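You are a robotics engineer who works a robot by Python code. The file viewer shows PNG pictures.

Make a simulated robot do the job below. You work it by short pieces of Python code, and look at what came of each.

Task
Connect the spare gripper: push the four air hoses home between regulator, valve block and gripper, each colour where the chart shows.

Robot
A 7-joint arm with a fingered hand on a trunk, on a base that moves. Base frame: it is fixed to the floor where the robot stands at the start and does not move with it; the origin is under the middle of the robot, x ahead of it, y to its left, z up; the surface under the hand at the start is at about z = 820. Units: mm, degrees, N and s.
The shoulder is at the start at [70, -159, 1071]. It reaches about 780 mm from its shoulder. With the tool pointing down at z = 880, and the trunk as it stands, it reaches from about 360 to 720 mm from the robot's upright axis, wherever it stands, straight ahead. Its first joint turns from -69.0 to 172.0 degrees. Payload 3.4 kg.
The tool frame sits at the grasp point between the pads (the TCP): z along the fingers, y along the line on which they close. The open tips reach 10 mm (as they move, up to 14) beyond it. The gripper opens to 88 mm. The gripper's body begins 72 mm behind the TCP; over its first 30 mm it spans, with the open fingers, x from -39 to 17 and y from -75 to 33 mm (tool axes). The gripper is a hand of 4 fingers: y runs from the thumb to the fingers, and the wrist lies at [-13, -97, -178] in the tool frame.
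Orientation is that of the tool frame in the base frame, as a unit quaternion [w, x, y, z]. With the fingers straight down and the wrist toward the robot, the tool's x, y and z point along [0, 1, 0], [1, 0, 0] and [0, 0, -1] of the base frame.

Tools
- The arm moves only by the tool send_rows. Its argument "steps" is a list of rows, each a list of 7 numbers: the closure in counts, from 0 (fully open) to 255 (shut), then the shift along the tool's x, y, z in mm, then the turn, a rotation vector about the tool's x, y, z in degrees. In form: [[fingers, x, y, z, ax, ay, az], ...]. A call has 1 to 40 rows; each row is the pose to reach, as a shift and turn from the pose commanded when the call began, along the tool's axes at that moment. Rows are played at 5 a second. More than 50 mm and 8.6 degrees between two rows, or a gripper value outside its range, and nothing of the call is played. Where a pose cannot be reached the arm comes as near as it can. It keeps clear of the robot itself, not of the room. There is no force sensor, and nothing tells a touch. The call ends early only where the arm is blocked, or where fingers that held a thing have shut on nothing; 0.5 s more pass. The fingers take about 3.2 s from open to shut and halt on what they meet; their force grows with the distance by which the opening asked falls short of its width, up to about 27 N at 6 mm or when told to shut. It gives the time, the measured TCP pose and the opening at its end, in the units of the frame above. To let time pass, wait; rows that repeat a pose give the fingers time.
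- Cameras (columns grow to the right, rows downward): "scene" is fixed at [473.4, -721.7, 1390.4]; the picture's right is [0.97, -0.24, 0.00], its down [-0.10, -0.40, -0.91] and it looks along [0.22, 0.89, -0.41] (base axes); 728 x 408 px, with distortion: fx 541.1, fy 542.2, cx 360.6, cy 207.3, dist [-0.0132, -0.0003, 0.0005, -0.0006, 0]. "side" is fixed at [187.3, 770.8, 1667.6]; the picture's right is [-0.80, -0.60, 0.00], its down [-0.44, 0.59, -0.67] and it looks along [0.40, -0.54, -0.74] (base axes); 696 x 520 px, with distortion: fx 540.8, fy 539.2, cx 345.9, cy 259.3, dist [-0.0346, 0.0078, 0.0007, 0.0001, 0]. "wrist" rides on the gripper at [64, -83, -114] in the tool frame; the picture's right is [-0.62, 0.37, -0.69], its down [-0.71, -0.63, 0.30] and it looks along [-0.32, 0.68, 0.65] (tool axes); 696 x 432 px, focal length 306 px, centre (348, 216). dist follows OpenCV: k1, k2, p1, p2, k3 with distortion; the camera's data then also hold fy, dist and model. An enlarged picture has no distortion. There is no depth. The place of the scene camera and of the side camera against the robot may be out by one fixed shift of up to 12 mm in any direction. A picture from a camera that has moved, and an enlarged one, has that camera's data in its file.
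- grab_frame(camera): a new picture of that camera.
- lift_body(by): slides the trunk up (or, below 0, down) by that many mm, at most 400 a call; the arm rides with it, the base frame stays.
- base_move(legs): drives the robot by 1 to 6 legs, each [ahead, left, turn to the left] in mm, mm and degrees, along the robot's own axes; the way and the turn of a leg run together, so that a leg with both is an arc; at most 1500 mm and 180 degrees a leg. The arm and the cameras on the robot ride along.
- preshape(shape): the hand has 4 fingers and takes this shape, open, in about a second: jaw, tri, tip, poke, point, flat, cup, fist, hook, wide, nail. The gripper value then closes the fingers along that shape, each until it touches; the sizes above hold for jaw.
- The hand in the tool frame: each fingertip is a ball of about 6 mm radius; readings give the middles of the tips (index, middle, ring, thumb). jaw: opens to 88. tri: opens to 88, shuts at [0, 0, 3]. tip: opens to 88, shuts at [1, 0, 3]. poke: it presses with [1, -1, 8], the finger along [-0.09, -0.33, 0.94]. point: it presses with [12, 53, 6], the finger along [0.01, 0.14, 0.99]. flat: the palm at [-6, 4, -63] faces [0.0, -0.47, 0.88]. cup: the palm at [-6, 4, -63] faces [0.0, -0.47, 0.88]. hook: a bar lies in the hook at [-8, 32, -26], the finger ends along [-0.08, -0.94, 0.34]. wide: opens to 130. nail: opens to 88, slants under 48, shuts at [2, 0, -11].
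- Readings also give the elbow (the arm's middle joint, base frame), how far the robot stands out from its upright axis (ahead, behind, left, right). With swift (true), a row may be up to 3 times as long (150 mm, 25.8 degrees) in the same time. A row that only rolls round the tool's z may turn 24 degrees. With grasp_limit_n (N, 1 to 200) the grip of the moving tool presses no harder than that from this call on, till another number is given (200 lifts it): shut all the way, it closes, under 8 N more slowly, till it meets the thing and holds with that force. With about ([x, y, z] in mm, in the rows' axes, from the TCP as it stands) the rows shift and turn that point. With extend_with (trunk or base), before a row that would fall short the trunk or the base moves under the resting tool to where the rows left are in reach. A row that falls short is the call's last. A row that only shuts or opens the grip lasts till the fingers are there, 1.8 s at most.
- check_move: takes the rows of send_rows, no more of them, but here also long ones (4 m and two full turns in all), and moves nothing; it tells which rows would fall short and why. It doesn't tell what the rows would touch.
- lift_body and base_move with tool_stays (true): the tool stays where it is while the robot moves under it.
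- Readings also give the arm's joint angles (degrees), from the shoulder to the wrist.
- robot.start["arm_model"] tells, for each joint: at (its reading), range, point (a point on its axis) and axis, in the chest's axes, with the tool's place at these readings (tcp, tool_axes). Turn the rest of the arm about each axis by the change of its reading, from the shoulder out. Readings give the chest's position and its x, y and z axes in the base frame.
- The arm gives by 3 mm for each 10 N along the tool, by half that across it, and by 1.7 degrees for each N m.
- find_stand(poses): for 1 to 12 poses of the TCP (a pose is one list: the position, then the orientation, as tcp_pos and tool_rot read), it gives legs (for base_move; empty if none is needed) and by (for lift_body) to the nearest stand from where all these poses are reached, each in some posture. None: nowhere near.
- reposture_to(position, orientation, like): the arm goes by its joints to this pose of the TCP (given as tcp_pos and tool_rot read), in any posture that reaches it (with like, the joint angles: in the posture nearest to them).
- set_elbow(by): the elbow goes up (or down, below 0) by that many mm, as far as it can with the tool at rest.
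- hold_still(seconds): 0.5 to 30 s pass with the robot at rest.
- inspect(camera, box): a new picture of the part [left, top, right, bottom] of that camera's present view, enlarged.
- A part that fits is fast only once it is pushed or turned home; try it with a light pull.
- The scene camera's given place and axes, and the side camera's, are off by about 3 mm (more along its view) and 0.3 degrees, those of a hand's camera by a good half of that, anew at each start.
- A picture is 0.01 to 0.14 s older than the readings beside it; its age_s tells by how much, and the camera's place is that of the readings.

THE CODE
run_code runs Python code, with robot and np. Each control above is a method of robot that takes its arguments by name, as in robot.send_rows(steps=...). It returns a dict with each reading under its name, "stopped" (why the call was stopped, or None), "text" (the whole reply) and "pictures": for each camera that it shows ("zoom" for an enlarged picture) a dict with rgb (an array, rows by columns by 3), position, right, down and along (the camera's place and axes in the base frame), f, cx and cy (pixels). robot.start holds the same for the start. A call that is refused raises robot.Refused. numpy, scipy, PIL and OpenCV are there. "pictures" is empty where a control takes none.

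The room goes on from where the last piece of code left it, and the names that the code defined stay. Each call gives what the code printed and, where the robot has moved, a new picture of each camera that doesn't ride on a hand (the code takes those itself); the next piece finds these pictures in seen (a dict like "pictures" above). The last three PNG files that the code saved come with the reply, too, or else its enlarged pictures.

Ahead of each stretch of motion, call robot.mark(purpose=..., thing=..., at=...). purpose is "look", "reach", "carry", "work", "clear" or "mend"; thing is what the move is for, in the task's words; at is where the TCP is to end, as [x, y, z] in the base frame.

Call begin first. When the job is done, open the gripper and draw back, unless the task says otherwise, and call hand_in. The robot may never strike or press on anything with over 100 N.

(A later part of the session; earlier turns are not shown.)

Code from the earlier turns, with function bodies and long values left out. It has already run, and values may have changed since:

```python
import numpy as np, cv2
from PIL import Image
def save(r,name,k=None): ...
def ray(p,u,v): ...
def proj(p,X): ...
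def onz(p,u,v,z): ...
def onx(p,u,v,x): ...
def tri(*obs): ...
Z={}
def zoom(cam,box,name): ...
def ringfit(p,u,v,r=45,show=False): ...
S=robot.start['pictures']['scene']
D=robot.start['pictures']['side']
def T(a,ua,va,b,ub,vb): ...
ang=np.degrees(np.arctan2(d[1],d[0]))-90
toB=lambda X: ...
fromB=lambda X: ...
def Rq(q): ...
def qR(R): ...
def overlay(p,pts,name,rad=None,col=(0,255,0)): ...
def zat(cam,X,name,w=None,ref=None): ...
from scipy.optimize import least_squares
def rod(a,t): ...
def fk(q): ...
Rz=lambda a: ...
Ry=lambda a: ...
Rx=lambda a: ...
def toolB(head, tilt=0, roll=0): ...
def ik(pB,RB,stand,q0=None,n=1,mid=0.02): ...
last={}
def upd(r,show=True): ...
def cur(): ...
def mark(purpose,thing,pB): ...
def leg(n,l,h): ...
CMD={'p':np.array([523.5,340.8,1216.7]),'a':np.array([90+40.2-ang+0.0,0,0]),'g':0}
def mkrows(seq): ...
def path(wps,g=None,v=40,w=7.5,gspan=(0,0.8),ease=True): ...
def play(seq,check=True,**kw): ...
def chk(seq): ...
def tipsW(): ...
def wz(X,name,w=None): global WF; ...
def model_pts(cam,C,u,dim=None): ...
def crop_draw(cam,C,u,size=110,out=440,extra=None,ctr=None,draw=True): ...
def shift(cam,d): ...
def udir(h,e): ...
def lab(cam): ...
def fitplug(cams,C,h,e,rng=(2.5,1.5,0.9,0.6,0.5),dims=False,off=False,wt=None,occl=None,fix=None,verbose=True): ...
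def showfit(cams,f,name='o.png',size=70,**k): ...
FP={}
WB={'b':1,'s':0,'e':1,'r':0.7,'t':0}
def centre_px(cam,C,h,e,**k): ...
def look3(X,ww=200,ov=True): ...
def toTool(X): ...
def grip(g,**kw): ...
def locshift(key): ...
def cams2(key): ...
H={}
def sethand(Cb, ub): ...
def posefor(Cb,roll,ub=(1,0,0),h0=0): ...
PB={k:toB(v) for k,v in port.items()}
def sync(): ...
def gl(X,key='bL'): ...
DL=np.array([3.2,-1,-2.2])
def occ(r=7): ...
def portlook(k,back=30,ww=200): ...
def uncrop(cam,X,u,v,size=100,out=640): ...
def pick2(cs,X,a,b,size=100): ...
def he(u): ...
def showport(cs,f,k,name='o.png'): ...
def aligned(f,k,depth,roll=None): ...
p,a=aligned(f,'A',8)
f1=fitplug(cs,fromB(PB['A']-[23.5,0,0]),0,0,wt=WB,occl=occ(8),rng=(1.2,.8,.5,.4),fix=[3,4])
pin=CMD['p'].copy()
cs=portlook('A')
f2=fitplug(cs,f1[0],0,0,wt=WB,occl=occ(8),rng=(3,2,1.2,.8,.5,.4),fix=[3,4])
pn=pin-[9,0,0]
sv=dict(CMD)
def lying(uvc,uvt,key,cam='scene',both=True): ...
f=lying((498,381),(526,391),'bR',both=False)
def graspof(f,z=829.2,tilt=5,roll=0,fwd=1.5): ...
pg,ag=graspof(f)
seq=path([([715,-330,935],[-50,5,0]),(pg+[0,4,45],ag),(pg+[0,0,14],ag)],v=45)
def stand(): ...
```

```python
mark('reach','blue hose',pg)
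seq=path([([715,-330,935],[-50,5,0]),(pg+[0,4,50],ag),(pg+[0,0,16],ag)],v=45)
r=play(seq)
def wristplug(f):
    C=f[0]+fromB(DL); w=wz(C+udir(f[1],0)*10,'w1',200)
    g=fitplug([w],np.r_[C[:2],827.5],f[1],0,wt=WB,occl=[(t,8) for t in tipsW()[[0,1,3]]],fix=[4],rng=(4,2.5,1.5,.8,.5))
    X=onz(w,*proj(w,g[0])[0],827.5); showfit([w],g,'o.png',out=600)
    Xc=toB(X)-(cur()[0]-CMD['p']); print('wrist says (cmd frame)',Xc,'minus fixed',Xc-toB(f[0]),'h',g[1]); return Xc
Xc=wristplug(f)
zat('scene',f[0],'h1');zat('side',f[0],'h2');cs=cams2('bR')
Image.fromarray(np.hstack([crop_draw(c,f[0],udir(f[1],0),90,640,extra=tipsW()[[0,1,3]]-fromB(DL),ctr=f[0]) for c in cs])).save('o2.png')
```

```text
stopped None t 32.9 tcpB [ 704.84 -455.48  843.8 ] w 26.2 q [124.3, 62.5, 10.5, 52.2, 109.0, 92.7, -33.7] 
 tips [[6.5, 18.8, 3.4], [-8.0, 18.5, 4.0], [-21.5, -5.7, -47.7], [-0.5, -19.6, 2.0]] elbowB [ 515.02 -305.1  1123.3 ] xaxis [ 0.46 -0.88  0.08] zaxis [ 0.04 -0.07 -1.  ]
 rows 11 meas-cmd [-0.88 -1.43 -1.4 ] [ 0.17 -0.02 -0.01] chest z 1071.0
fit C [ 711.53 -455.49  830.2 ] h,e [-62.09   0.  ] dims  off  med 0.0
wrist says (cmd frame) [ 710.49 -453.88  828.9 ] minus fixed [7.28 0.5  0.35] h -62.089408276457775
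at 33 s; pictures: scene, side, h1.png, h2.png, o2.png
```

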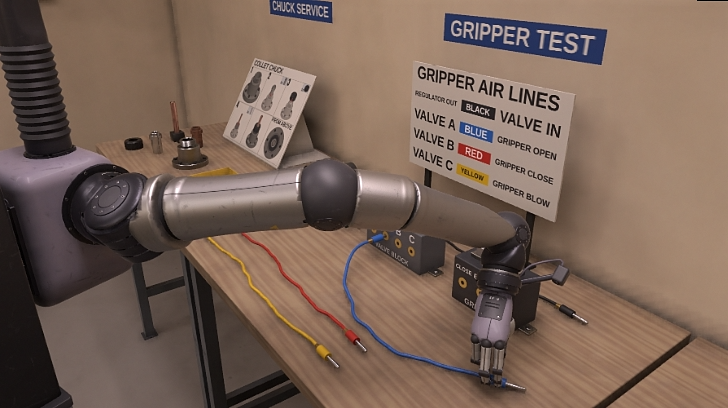

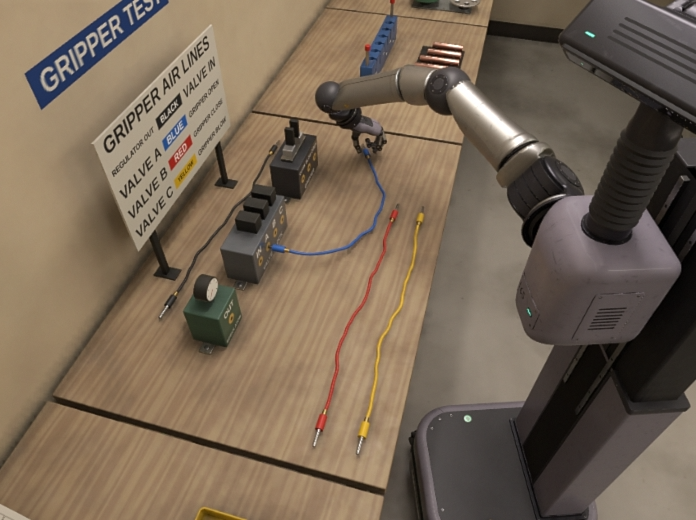

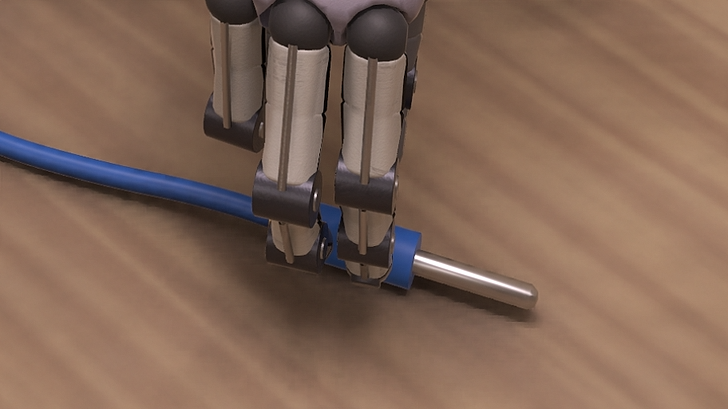

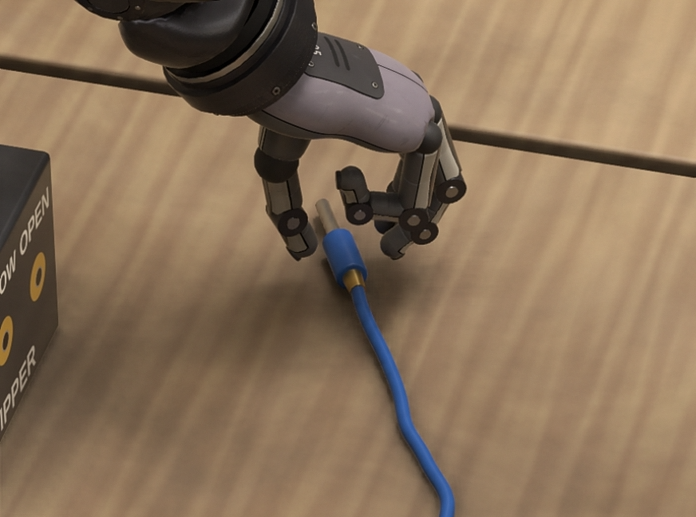

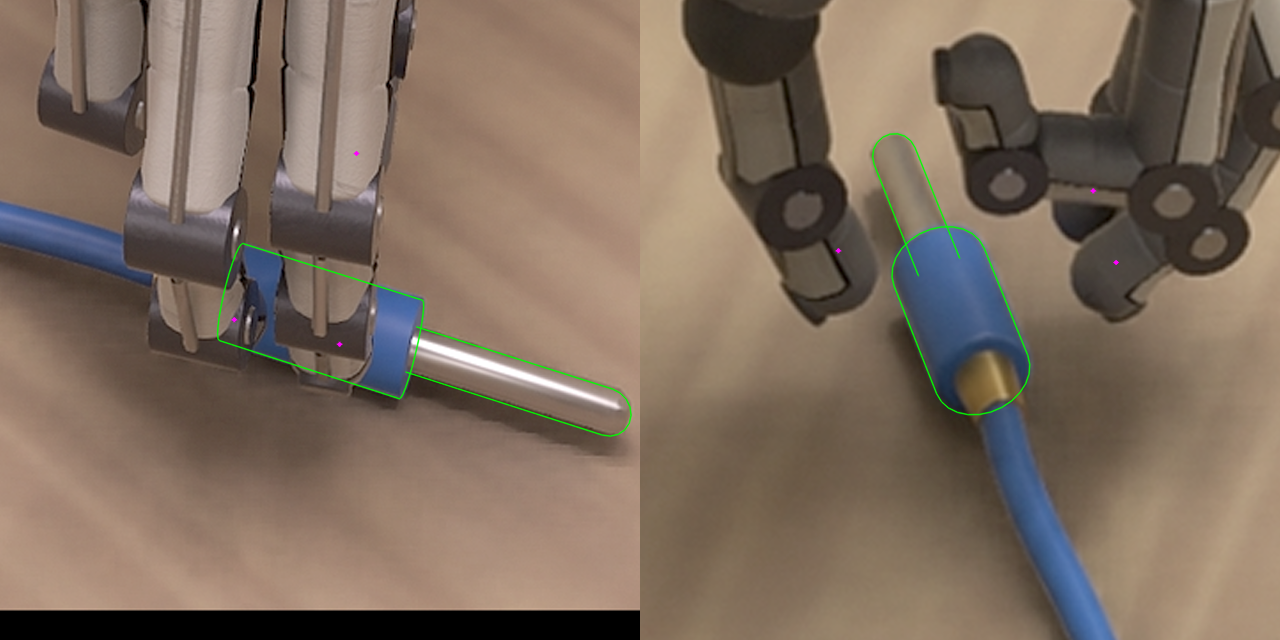

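```python
def pick(Xc,h,thing,z=829.6,tilt=5,roll=0,fwd=1.0,side=1.0):
    a=np.array([h,tilt,roll]);R=toolB(h,0,0);p=Xc-R[:,0]*fwd+R[:,1]*side;p[2]=z
    mark('reach',thing,p)
    seq=path([(p+[0,0,8],a),(p,a)],v=9)+[(p,a,255)]
    return play(seq,grasp_limit_n=8)
r=pick(Xc,-62.2,'blue hose',829.8)
cs=gl(f[0],'bR')
```

```text
stopped None t 35.9 tcpB [ 708.79 -455.    830.8 ] w 9.6 q [119.0, 61.5, 12.5, 49.7, 110.9, 91.0, -34.2] 
 tips [[7.0, 7.9, 4.4], [-6.7, 9.6, 2.7], [-20.9, -6.0, -50.7], [-0.2, -12.9, 2.1]] elbowB [ 522.58 -297.66 1112.2 ] xaxis [ 0.46 -0.88  0.08] zaxis [ 0.04 -0.07 -1.  ]
 rows 5 meas-cmd [-0.35 -1.53  1.  ] [ 0.17 -0.02 -0.25] chest z 1070.0
at 36 s; pictures: scene, side, h2.png, w1.png, o.png
```

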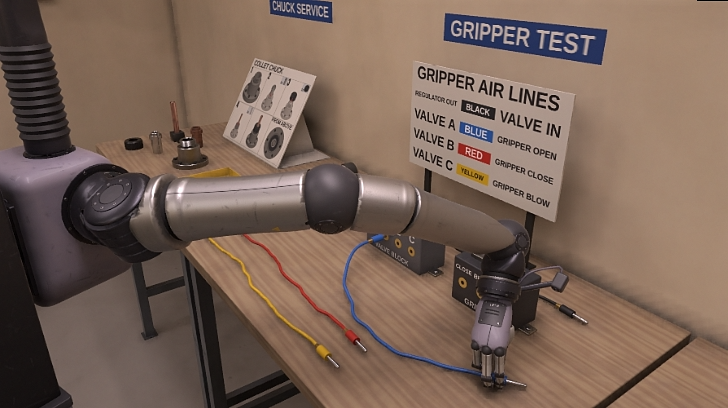

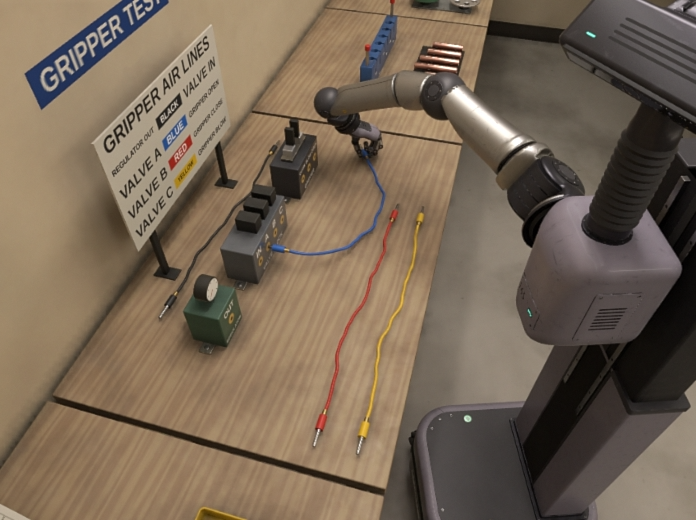

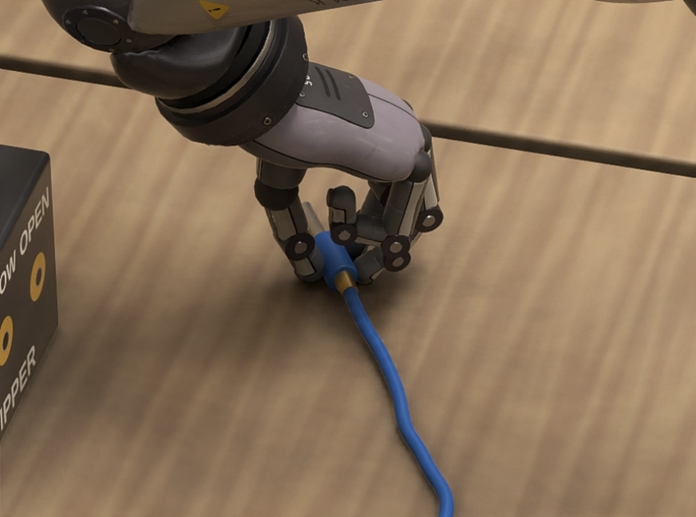

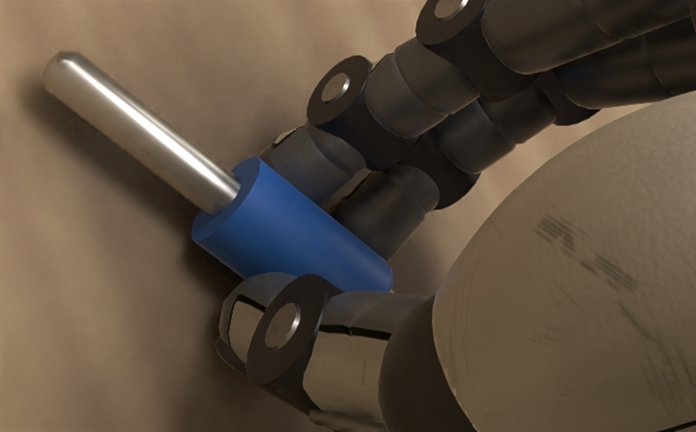

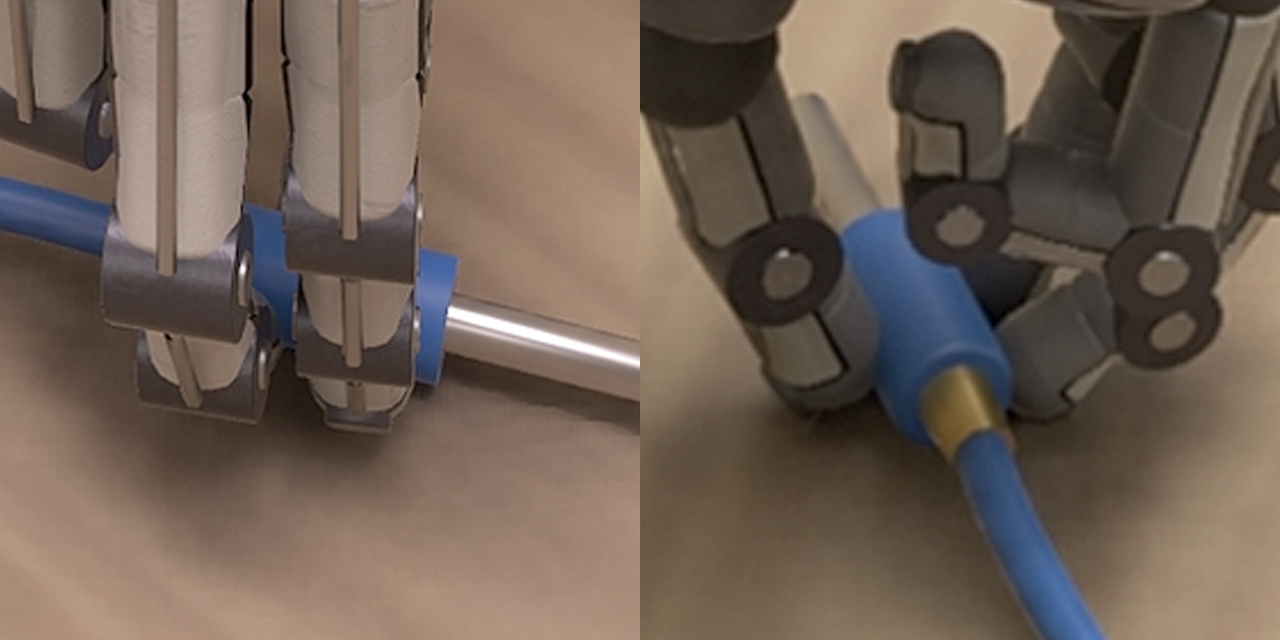

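```python
SPH=[('cam',[67.5,-90.5,-121],17),('brk',[45,-85,-135],10),('flange',[-13,-68,-140],42),('wrist',[-13,-97,-178],45),('palm',[-10,-35,-110],28),('palm2',[-10,0,-92],26),('mcpi',[10,22,-72],10),('mcpr',[-29,20,-70],10),('thumb',[3,-38,-72],16),('pipi',[9,36,-35],8),('pipm',[-9,42,-35],8)]
BOX={'reg':([814,105,820],[884,179,910]),'gauge':([832,118,910],[862,166,970]),'valve':([815,-157,820],[885,21,910]),'sol':([826,-147,910],[872,-30,943]),'gblock':([817,-386,820],[887,-248,909]),'jaws':([836,-356,909],[866,-276,942]),'gfing':([841,-341,942],[861,-291,981]),'sign':([1001,-318,948],[1013,101,1192]),'post1':([998,34,820],[1014,50,950]),'post2':([998,-266,820],[1014,-250,950])}
def clear(seq,n=3):
    res={}
    for i,(p,a,g) in enumerate(seq):
        R=toolB(*a)
        for nm,c,rad in SPH:
            X=np.array(p)+R@c
            for b,(lo,hi) in BOX.items():
                d=np.linalg.norm(X-np.clip(X,lo,hi))-rad
                if d<res.get((nm,b),(1e9,))[0]: res[(nm,b)]=(round(float(d),1),i)
    o=sorted(res.items(),key=lambda x:x[1])[:n];print(o);return o[0][1][0]
DL=np.array([6.,-1,-1.5]);H.update(c=np.array([0.5,-2.5,4.3]),u=np.array([0.992,-0.12,0.04]))
p,a=posefor(PB['OPEN']+DL-[42.8+12,0,0],20);print(p,a)
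def liftthen(wps,dz=(4,11,20),**k):
    sv=dict(CMD);s=[(sv['p']+[0,0,d],sv['a'],sv['g']) for d in dz]
    CMD['p']=s[-1][0]; s+=path(wps,**k); CMD.update(sv); return s
seq=liftthen([([712,-415,872],[-38,3,10]),([p[0]-20,p[1]-4,p[2]+3],[a[0]-4,a[1],19]),(p,a)],v=30,w=8)
clear([(p+[41,0,0],a,0)],5)
if clear(seq)>8:
    mark('carry','blue hose',p); r=play(seq); cs=portlook('OPEN')
```

```text
[ 761.46 -364.69  868.08] [-7.34 -0.21 20.  ]
[(('thumb', 'jaws'), (13.7, 0)), (('cam', 'gfing'), (17.7, 0)), (('pipi', 'gblock'), (19.7, 0)), (('thumb', 'gfing'), (20.3, 0)), (('flange', 'gfing'), (22.7, 0))]
[(('cam', 'gfing'), (15.2, 12)), (('wrist', 'gfing'), (33.3, 0)), (('brk', 'gfing'), (42.4, 12))]
stopped None t 39.1 tcpB [ 761.71 -364.62  867.4 ] w 9.0 q [151.9, 65.4, 0.0, 74.5, 103.8, 73.5, -73.6] 
 tips [[7.6, 7.3, 4.0], [-7.7, 10.4, 3.1], [-20.7, -4.4, -54.8], [-0.2, -12.9, 2.1]] elbowB [ 473.23 -326.76 1157.9 ] xaxis [ 0.99 -0.13 -0.01] zaxis [ 0.04  0.34 -0.94]
 rows 13 meas-cmd [ 0.24  0.07 -0.68] [ 0.27  0.17 -0.22] chest z 1069.1
at 39 s; pictures: scene, side, h2.png, w1.png, o.png
```

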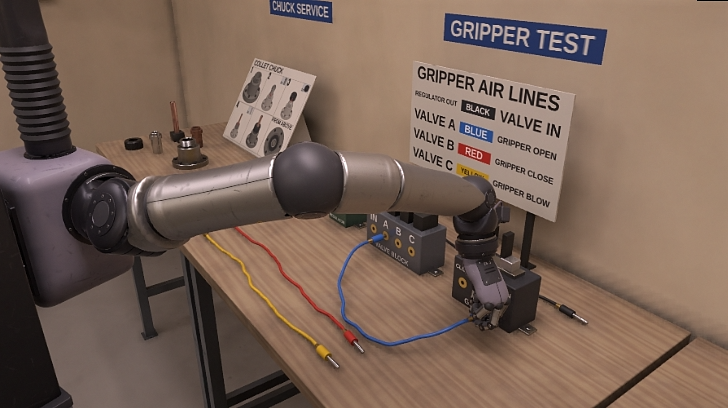

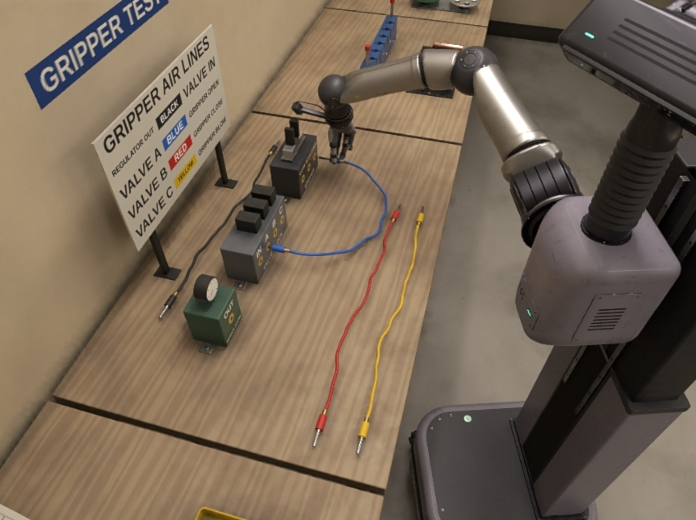

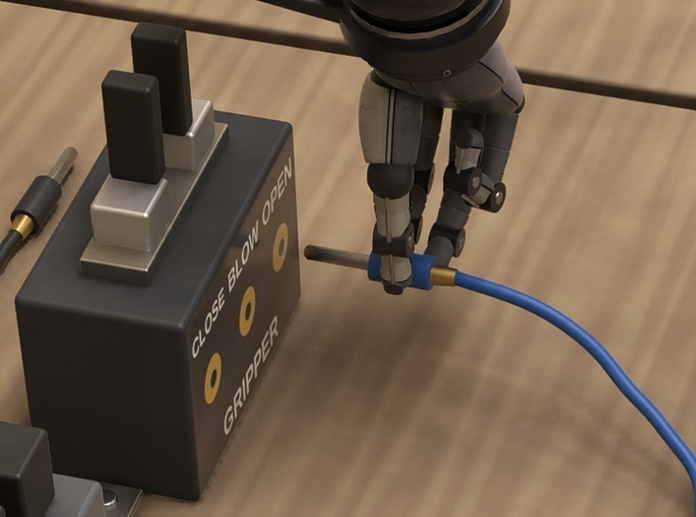

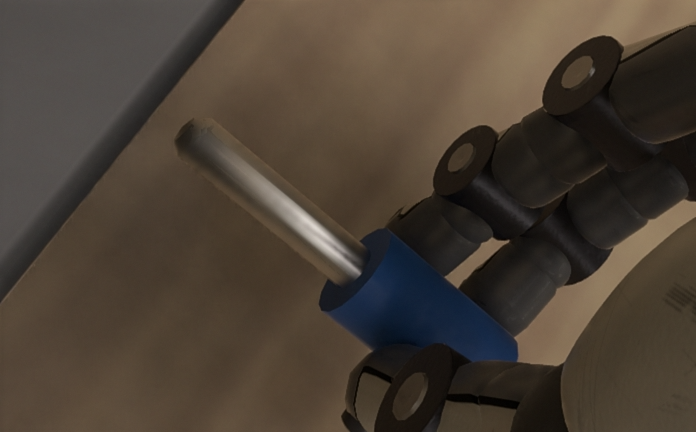

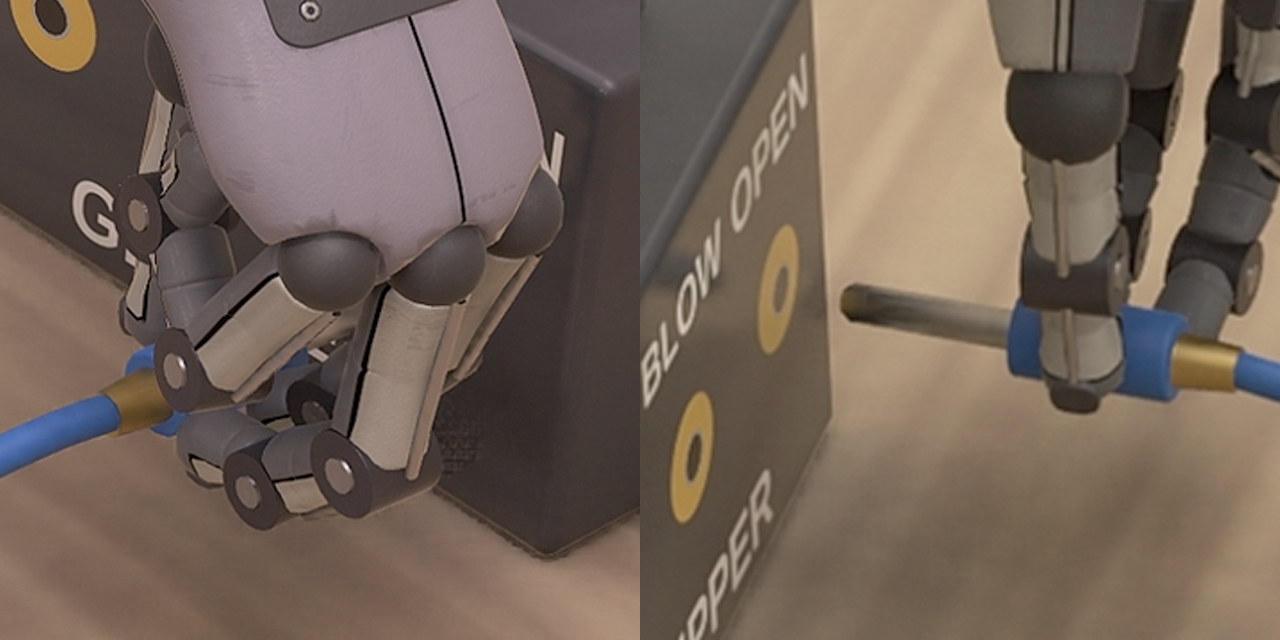

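```python
OFFS={'tip':39.6,'face':12.7,'rear':-12.7,'fer':-22.7}
def solve(k,cs,sc={},sd={},wr={},back=30):
    X=fromB(PB[k]-[back,0,0]);ob=[]
    for c,d in ((cs[0],sc),(cs[1],sd)):
        for nm,uv in d.items(): ob.append((OFFS[nm],*ray(*uncrop(c,X,*uv)),0,0.25))
    cw=shift(Z['w1'],-fromB(DL))
    for nm,uv in wr.items(): ob.append((OFFS[nm],*ray(cw,*uv),1,0.15))
    u0=toolB(*CMD['a'])@H['u'];h0=np.array(he(u0))
    def res(x):
        u=udir(x[3],x[4]);o=[np.cross(x[:3]+u*s-(c+w*x[5:8]),d)/sg for s,c,d,w,sg in ob]
        return np.r_[np.concatenate(o),x[5:8]/2.0,(x[3:5]-h0)/4]
    r=least_squares(res,np.r_[fromB(CMD['p']-DL),h0,0,0,0]);x=r.x
    cov=np.linalg.inv(r.jac.T@r.jac);print('cost',round(r.cost,2),'wrist shift',toB(x[5:8]),'sd h,e',np.sqrt(np.diag(cov))[3:5])
    f=(x[:3],x[3],x[4]);showport(cs,f,k);showfit([shift(cw,x[5:8])],f,'o2.png',out=500);return f
f=solve('OPEN',cs,{'fer':(110,415)},{'tip':(858,303),'fer':(1238,371)},{'tip':(200,143),'face':(355,269)})
```

```text
cost 1.11 wrist shift [ 0.07 -0.29 -1.96] sd h,e [0.44 0.49]
tip-port [-9.79 -1.09 -0.81] ctr-port [-52.56   0.45  -0.07] h,e -2.0649459468995963 -0.9814643489547902
at 39 s; pictures: o.png, o2.png
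```

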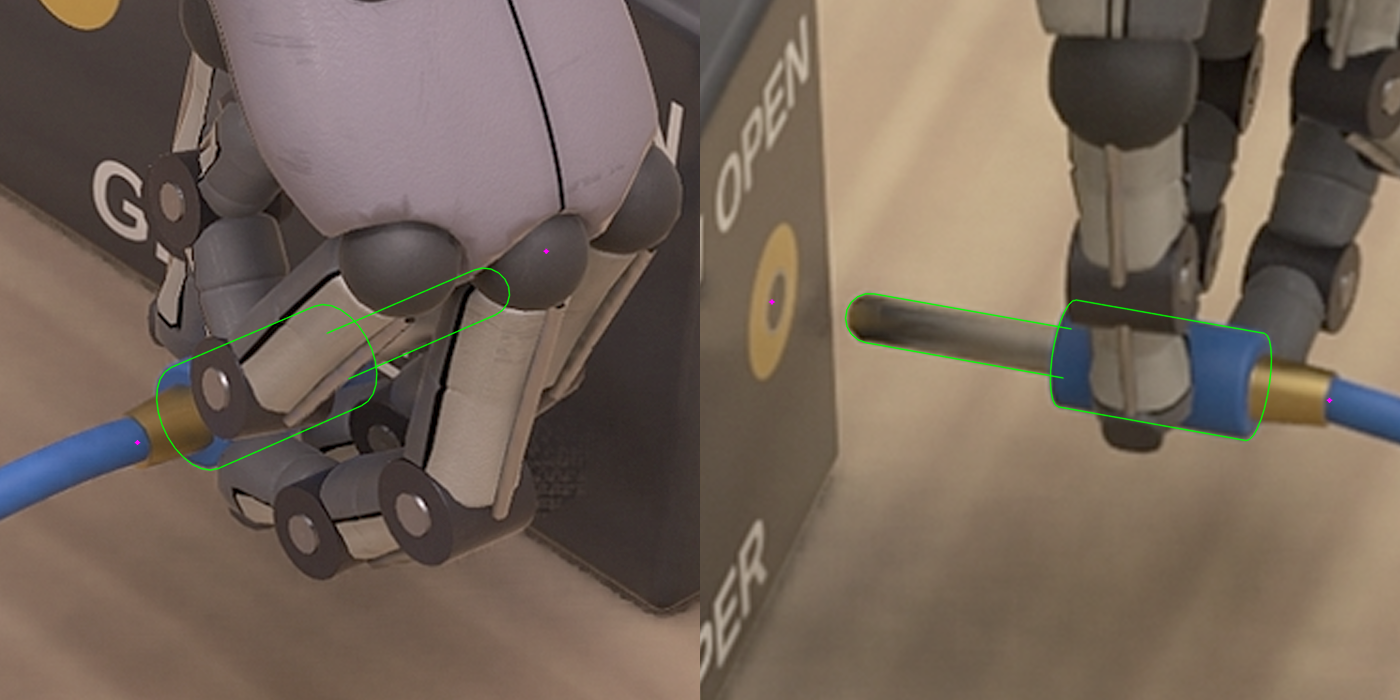

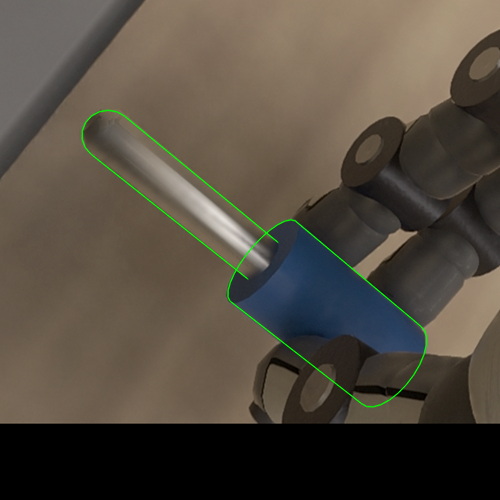

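```python
def depth(k,guess,name='o2.png'):
    global cs
    cs=portlook(k)
    g=fitplug(cs,fromB(PB[k]-[42.8-guess,0,0]),0,0,wt=WB,occl=occ(8),rng=(2,1.2,.8,.5,.4),fix=[3,4],verbose=False)
    showport(cs,g,k,name);return g
p,a=aligned(f,'OPEN',7);print(p,a)
mark('work','blue hose',p+[12,0,0])
r=play(path([(p-[12,0,0],a),(p,a)],v=5))
g=depth('OPEN',7)
```

```text
in hand {'c': array([ 2.67, -3.16,  4.61]), 'u': array([ 1.  , -0.08,  0.04])}
[ 778.32 -365.25  868.11] [-4.91  0.84 20.  ]
stopped None t 40.4 tcpB [ 777.15 -366.63  866.4 ] w 8.9 q [146.4, 64.2, 4.0, 70.8, 104.8, 71.3, -76.6] 
 tips [[7.1, 8.8, 4.9], [-6.9, 10.4, 3.0], [-21.8, -3.0, -54.7], [-0.2, -12.9, 2.1]] elbowB [ 484.43 -317.75 1157.3 ] xaxis [ 1.   -0.09  0.02] zaxis [ 0.05  0.34 -0.94]
 rows 5 meas-cmd [-1.17 -1.39 -1.71] [ 0.16 -0.4   0.02] chest z 1069.1
tip-port [ 6.65 -0.02 -0.08] ctr-port [-36.15  -0.02  -0.08] h,e 0.0 0.0
at 41 s; pictures: scene, side, w1.png, o.png, o2.png
```

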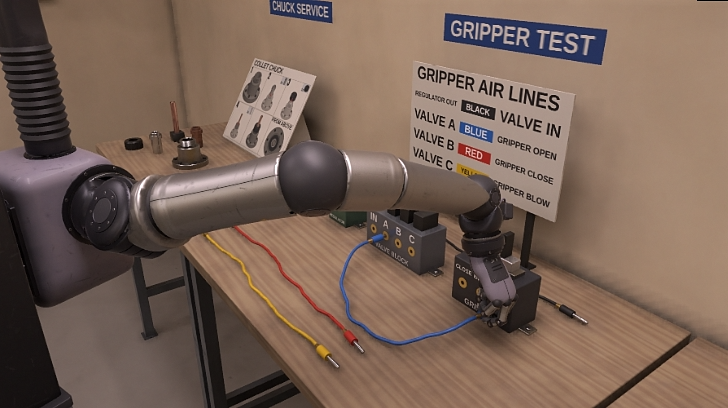

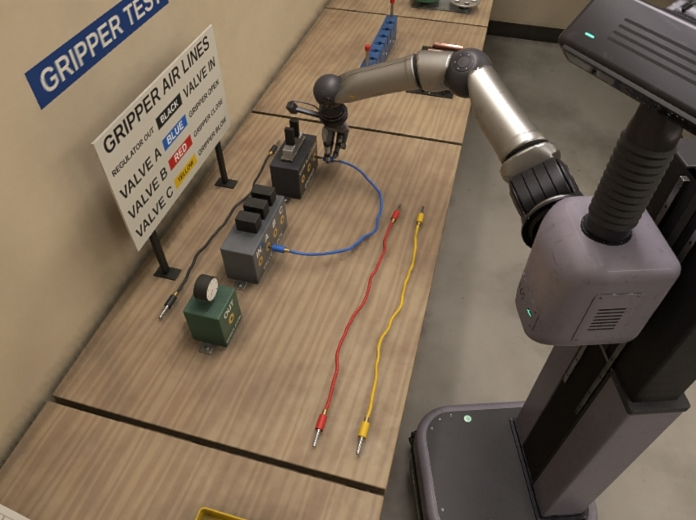

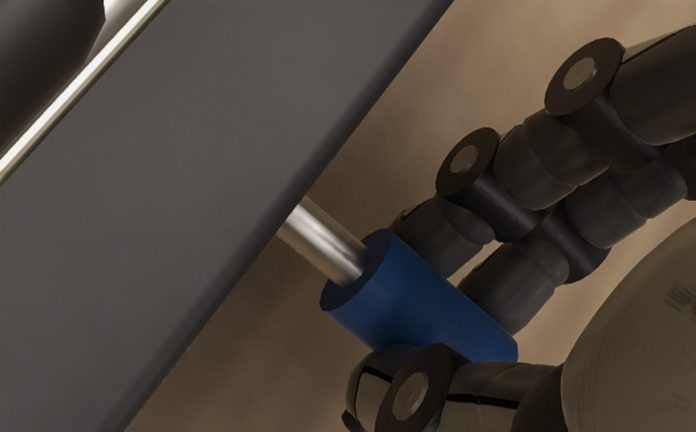

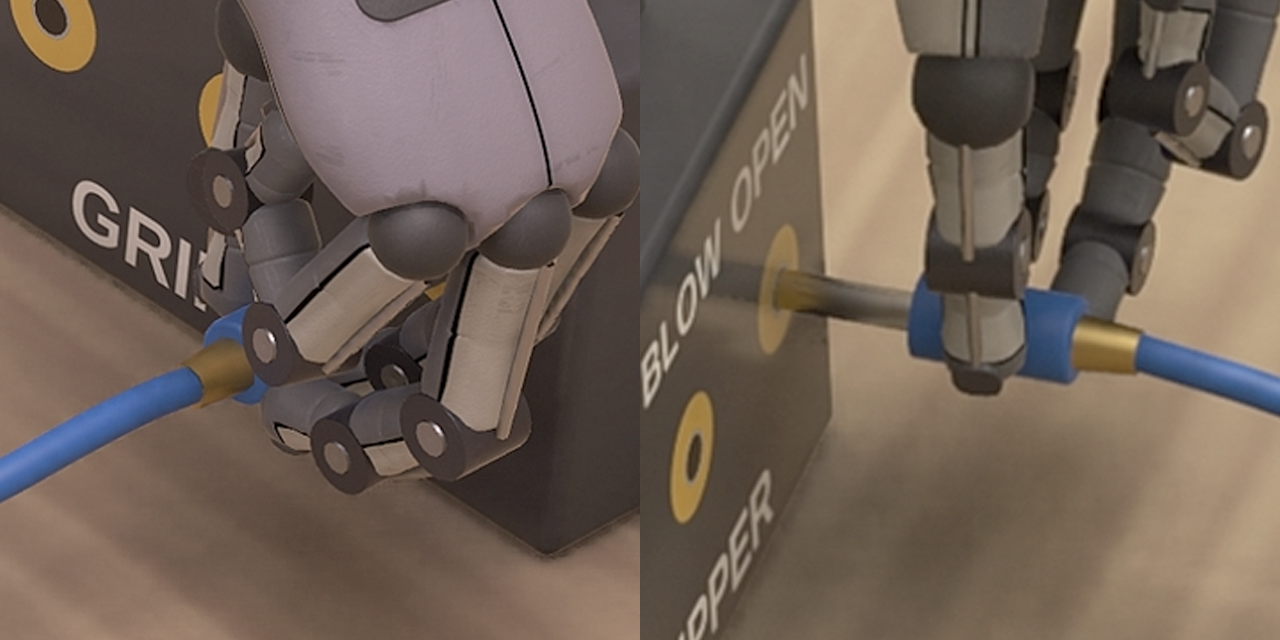

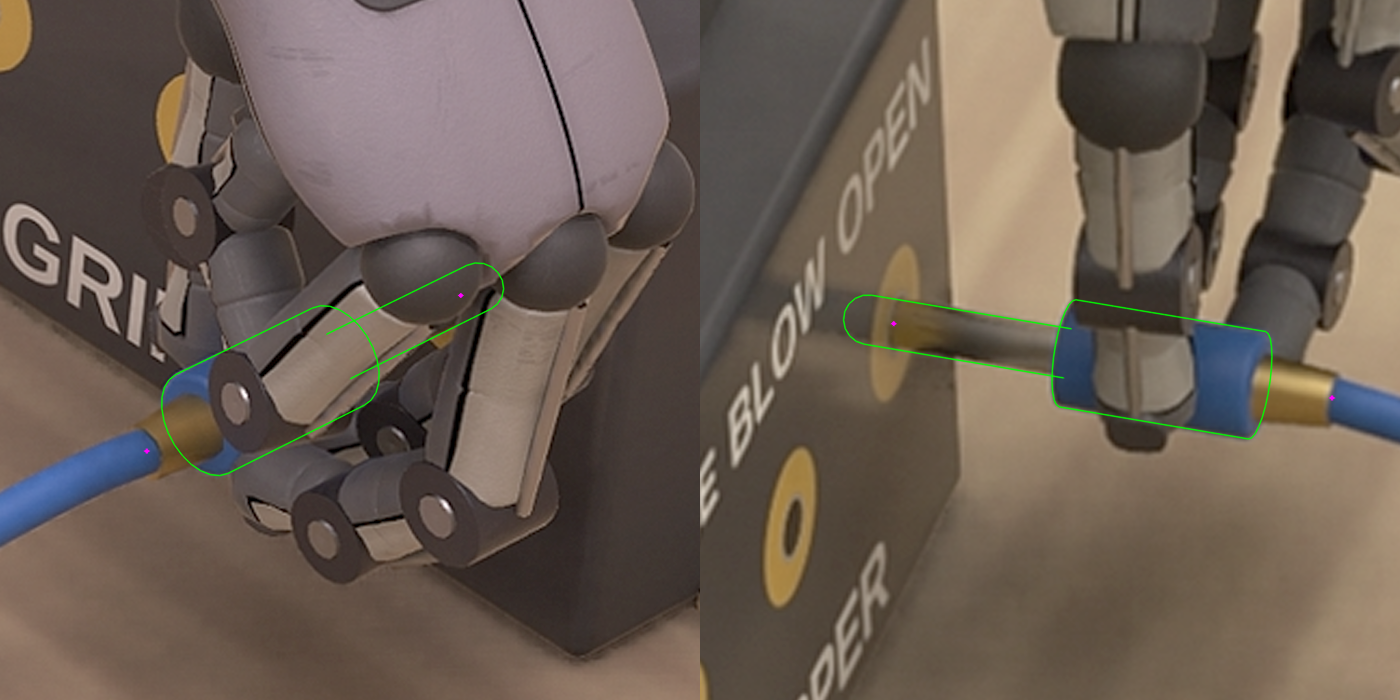

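```python
r=play(path([(p+[21,0,0],a)],v=5))
g=depth('OPEN',19.2)
```

```text
stopped None t 42.3 tcpB [ 793.9  -367.23  866.9 ] w 9.1 q [136.4, 61.0, 10.0, 62.7, 109.6, 71.2, -80.3] 
 tips [[8.1, 6.8, 3.0], [-6.9, 10.4, 3.0], [-21.8, -3.0, -54.7], [-3.4, -12.8, 2.1]] elbowB [ 504.87 -299.48 1150.7 ] xaxis [ 1.   -0.09  0.01] zaxis [ 0.04  0.34 -0.94]
 rows 6 meas-cmd [-5.42 -1.99 -1.21] [0.2  0.3  0.02] chest z 1069.9
t: 42.3
tcp_pos: [873.3, -49.8, 866.9]
tool_rot: [-0.174, 0.975, 0.141, -0.021]
grip_width: 9.1
shape: tri
fingertips: [[8.1, 6.8, 3.0], [-6.9, 10.4, 3.0], [-21.8, -3.0, -54.7], [-3.4, -12.8, 2.1]]
joint angles: [136.4, 61.0, 10.0, 62.7, 109.6, 71.2, -80.3]
elbow: [579.6, -93.0, 1150.7]
joints allow a turn about the tool's z of: [30.0, -60.0]
trunk travel left (down, up): [-693.0, 147.0]
robot x, y, heading: [180.6, 88.1, 40.1]
stands out: [541.0, 240.0, 253.0, 610.0]
chest position: [179.5, 88.1, 1069.9]
chest axes: [[0.7645, 0.6446, 0.0015], [-0.6446, 0.7645, 0.0013], [-0.0003, -0.002, 1.0]]
tip-port [19.15 -0.71 -0.24] ctr-port [-23.65  -0.71  -0.24] h,e 0.0 0.0
at 42 s; pictures: scene, side, w1.png, o.png, o2.png
```

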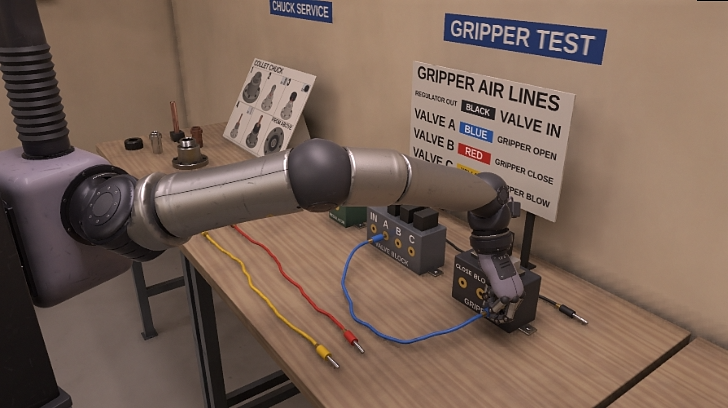

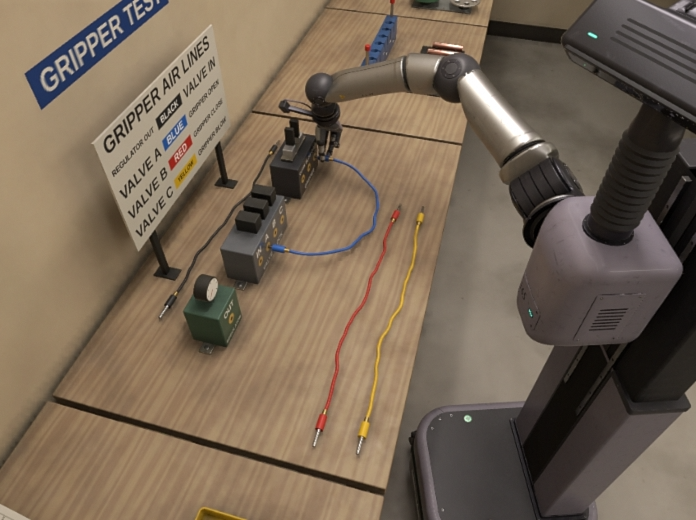

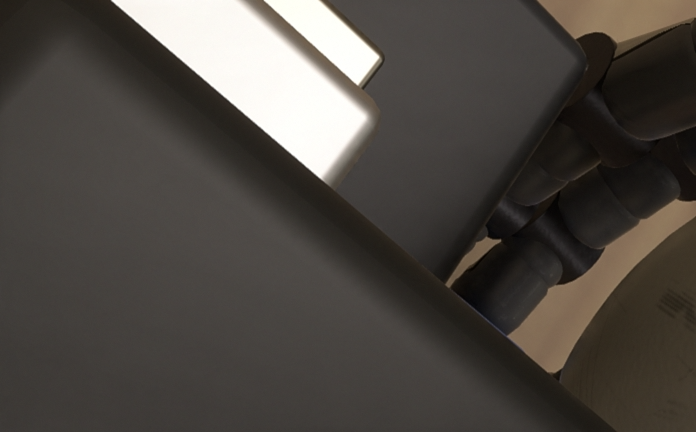

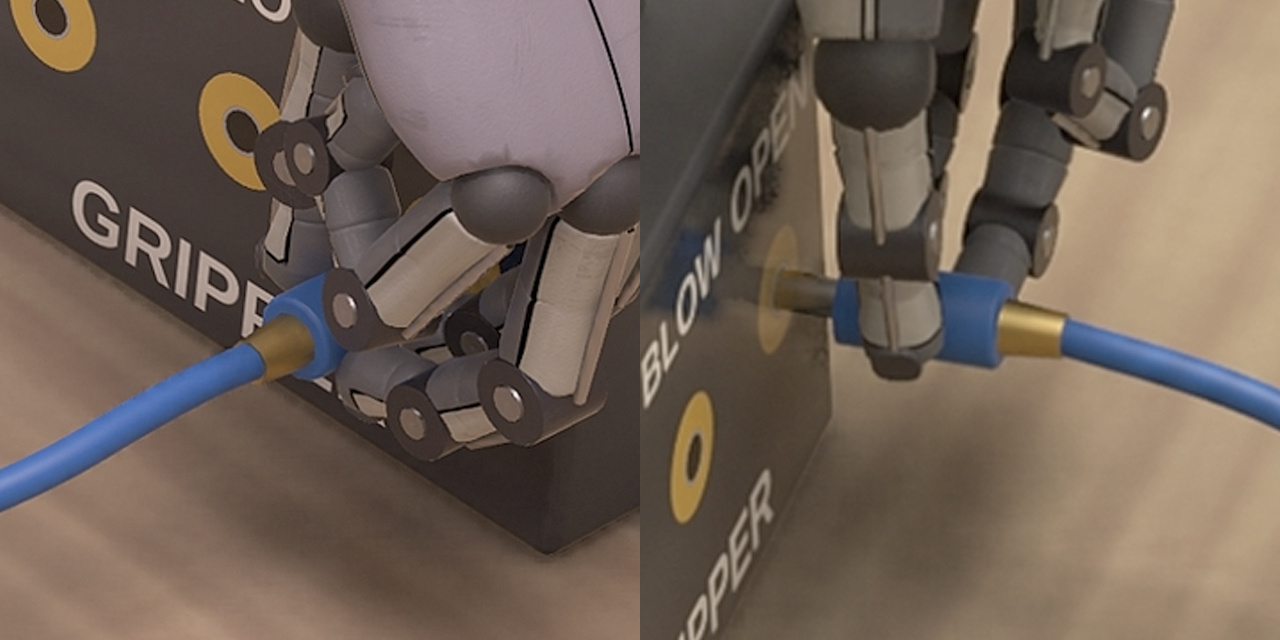

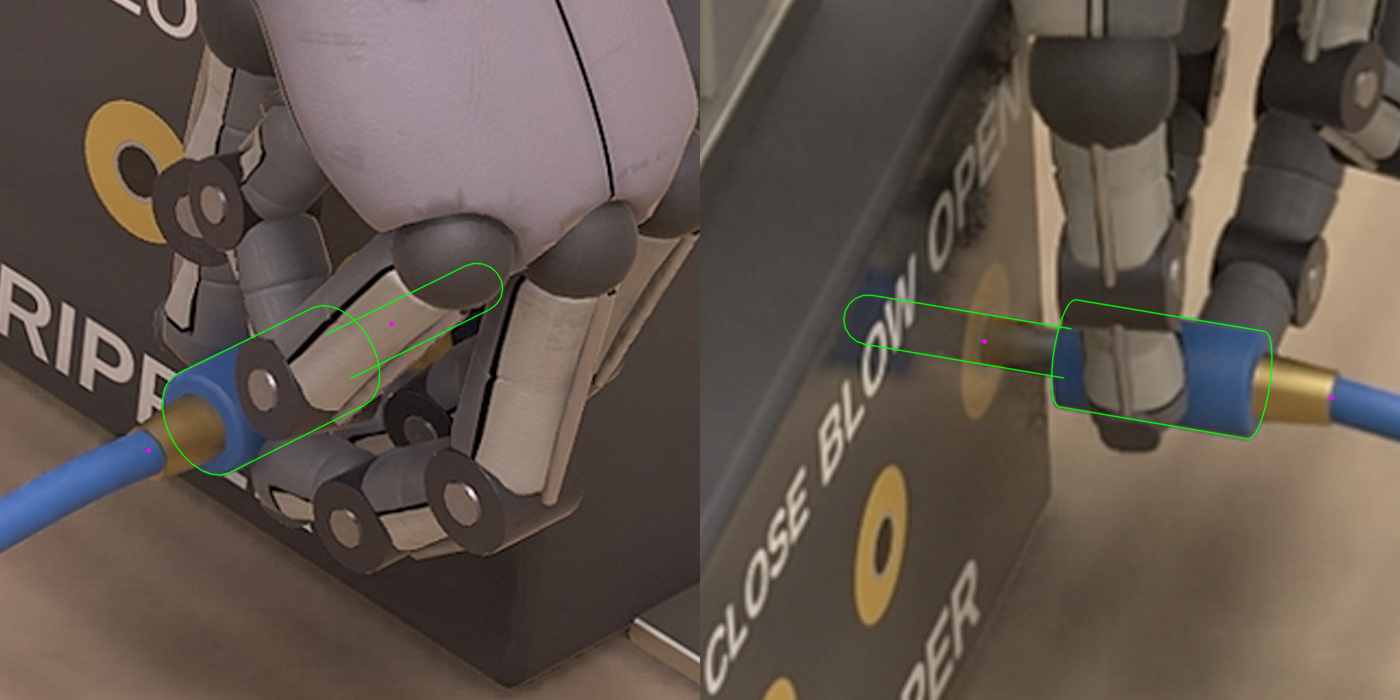

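```python
pin=CMD['p'].copy()
r=play(path([(pin-[12.5,0,0],a)],v=5))
g=depth('OPEN',19.2,'o3.png')
f=lying((353,339),(363,351),'rR')
Image.open('o3.png').save('o4.png')
```

```text
stopped None t 43.8 tcpB [ 788.32 -366.1   867.9 ] w 8.8 q [142.0, 62.9, 7.1, 67.4, 106.7, 71.1, -78.1] 
 tips [[7.8, 8.4, 2.3], [-6.9, 10.4, 3.0], [-21.8, -3.0, -54.7], [1.8, -13.0, 2.7]] elbowB [ 493.5  -311.66 1153.8 ] xaxis [ 1.   -0.09  0.02] zaxis [ 0.05  0.34 -0.94]
 rows 5 meas-cmd [ 1.5  -0.86 -0.21] [ 0.16 -0.42  0.13] chest z 1070.7
tip-port [19.48 -0.09 -0.44] ctr-port [-23.32  -0.09  -0.44] h,e 0.0 0.0
fit C [ 584.88 -244.59  828.38] h,e [-95.8   0. ] dims  off  med 0.003
fit C [ 584.89 -244.57  828.37] h,e [-95.85   0.  ] dims  off  med 0.001
at 44 s; pictures: scene, side, h2.png, o.png, o4.png
```

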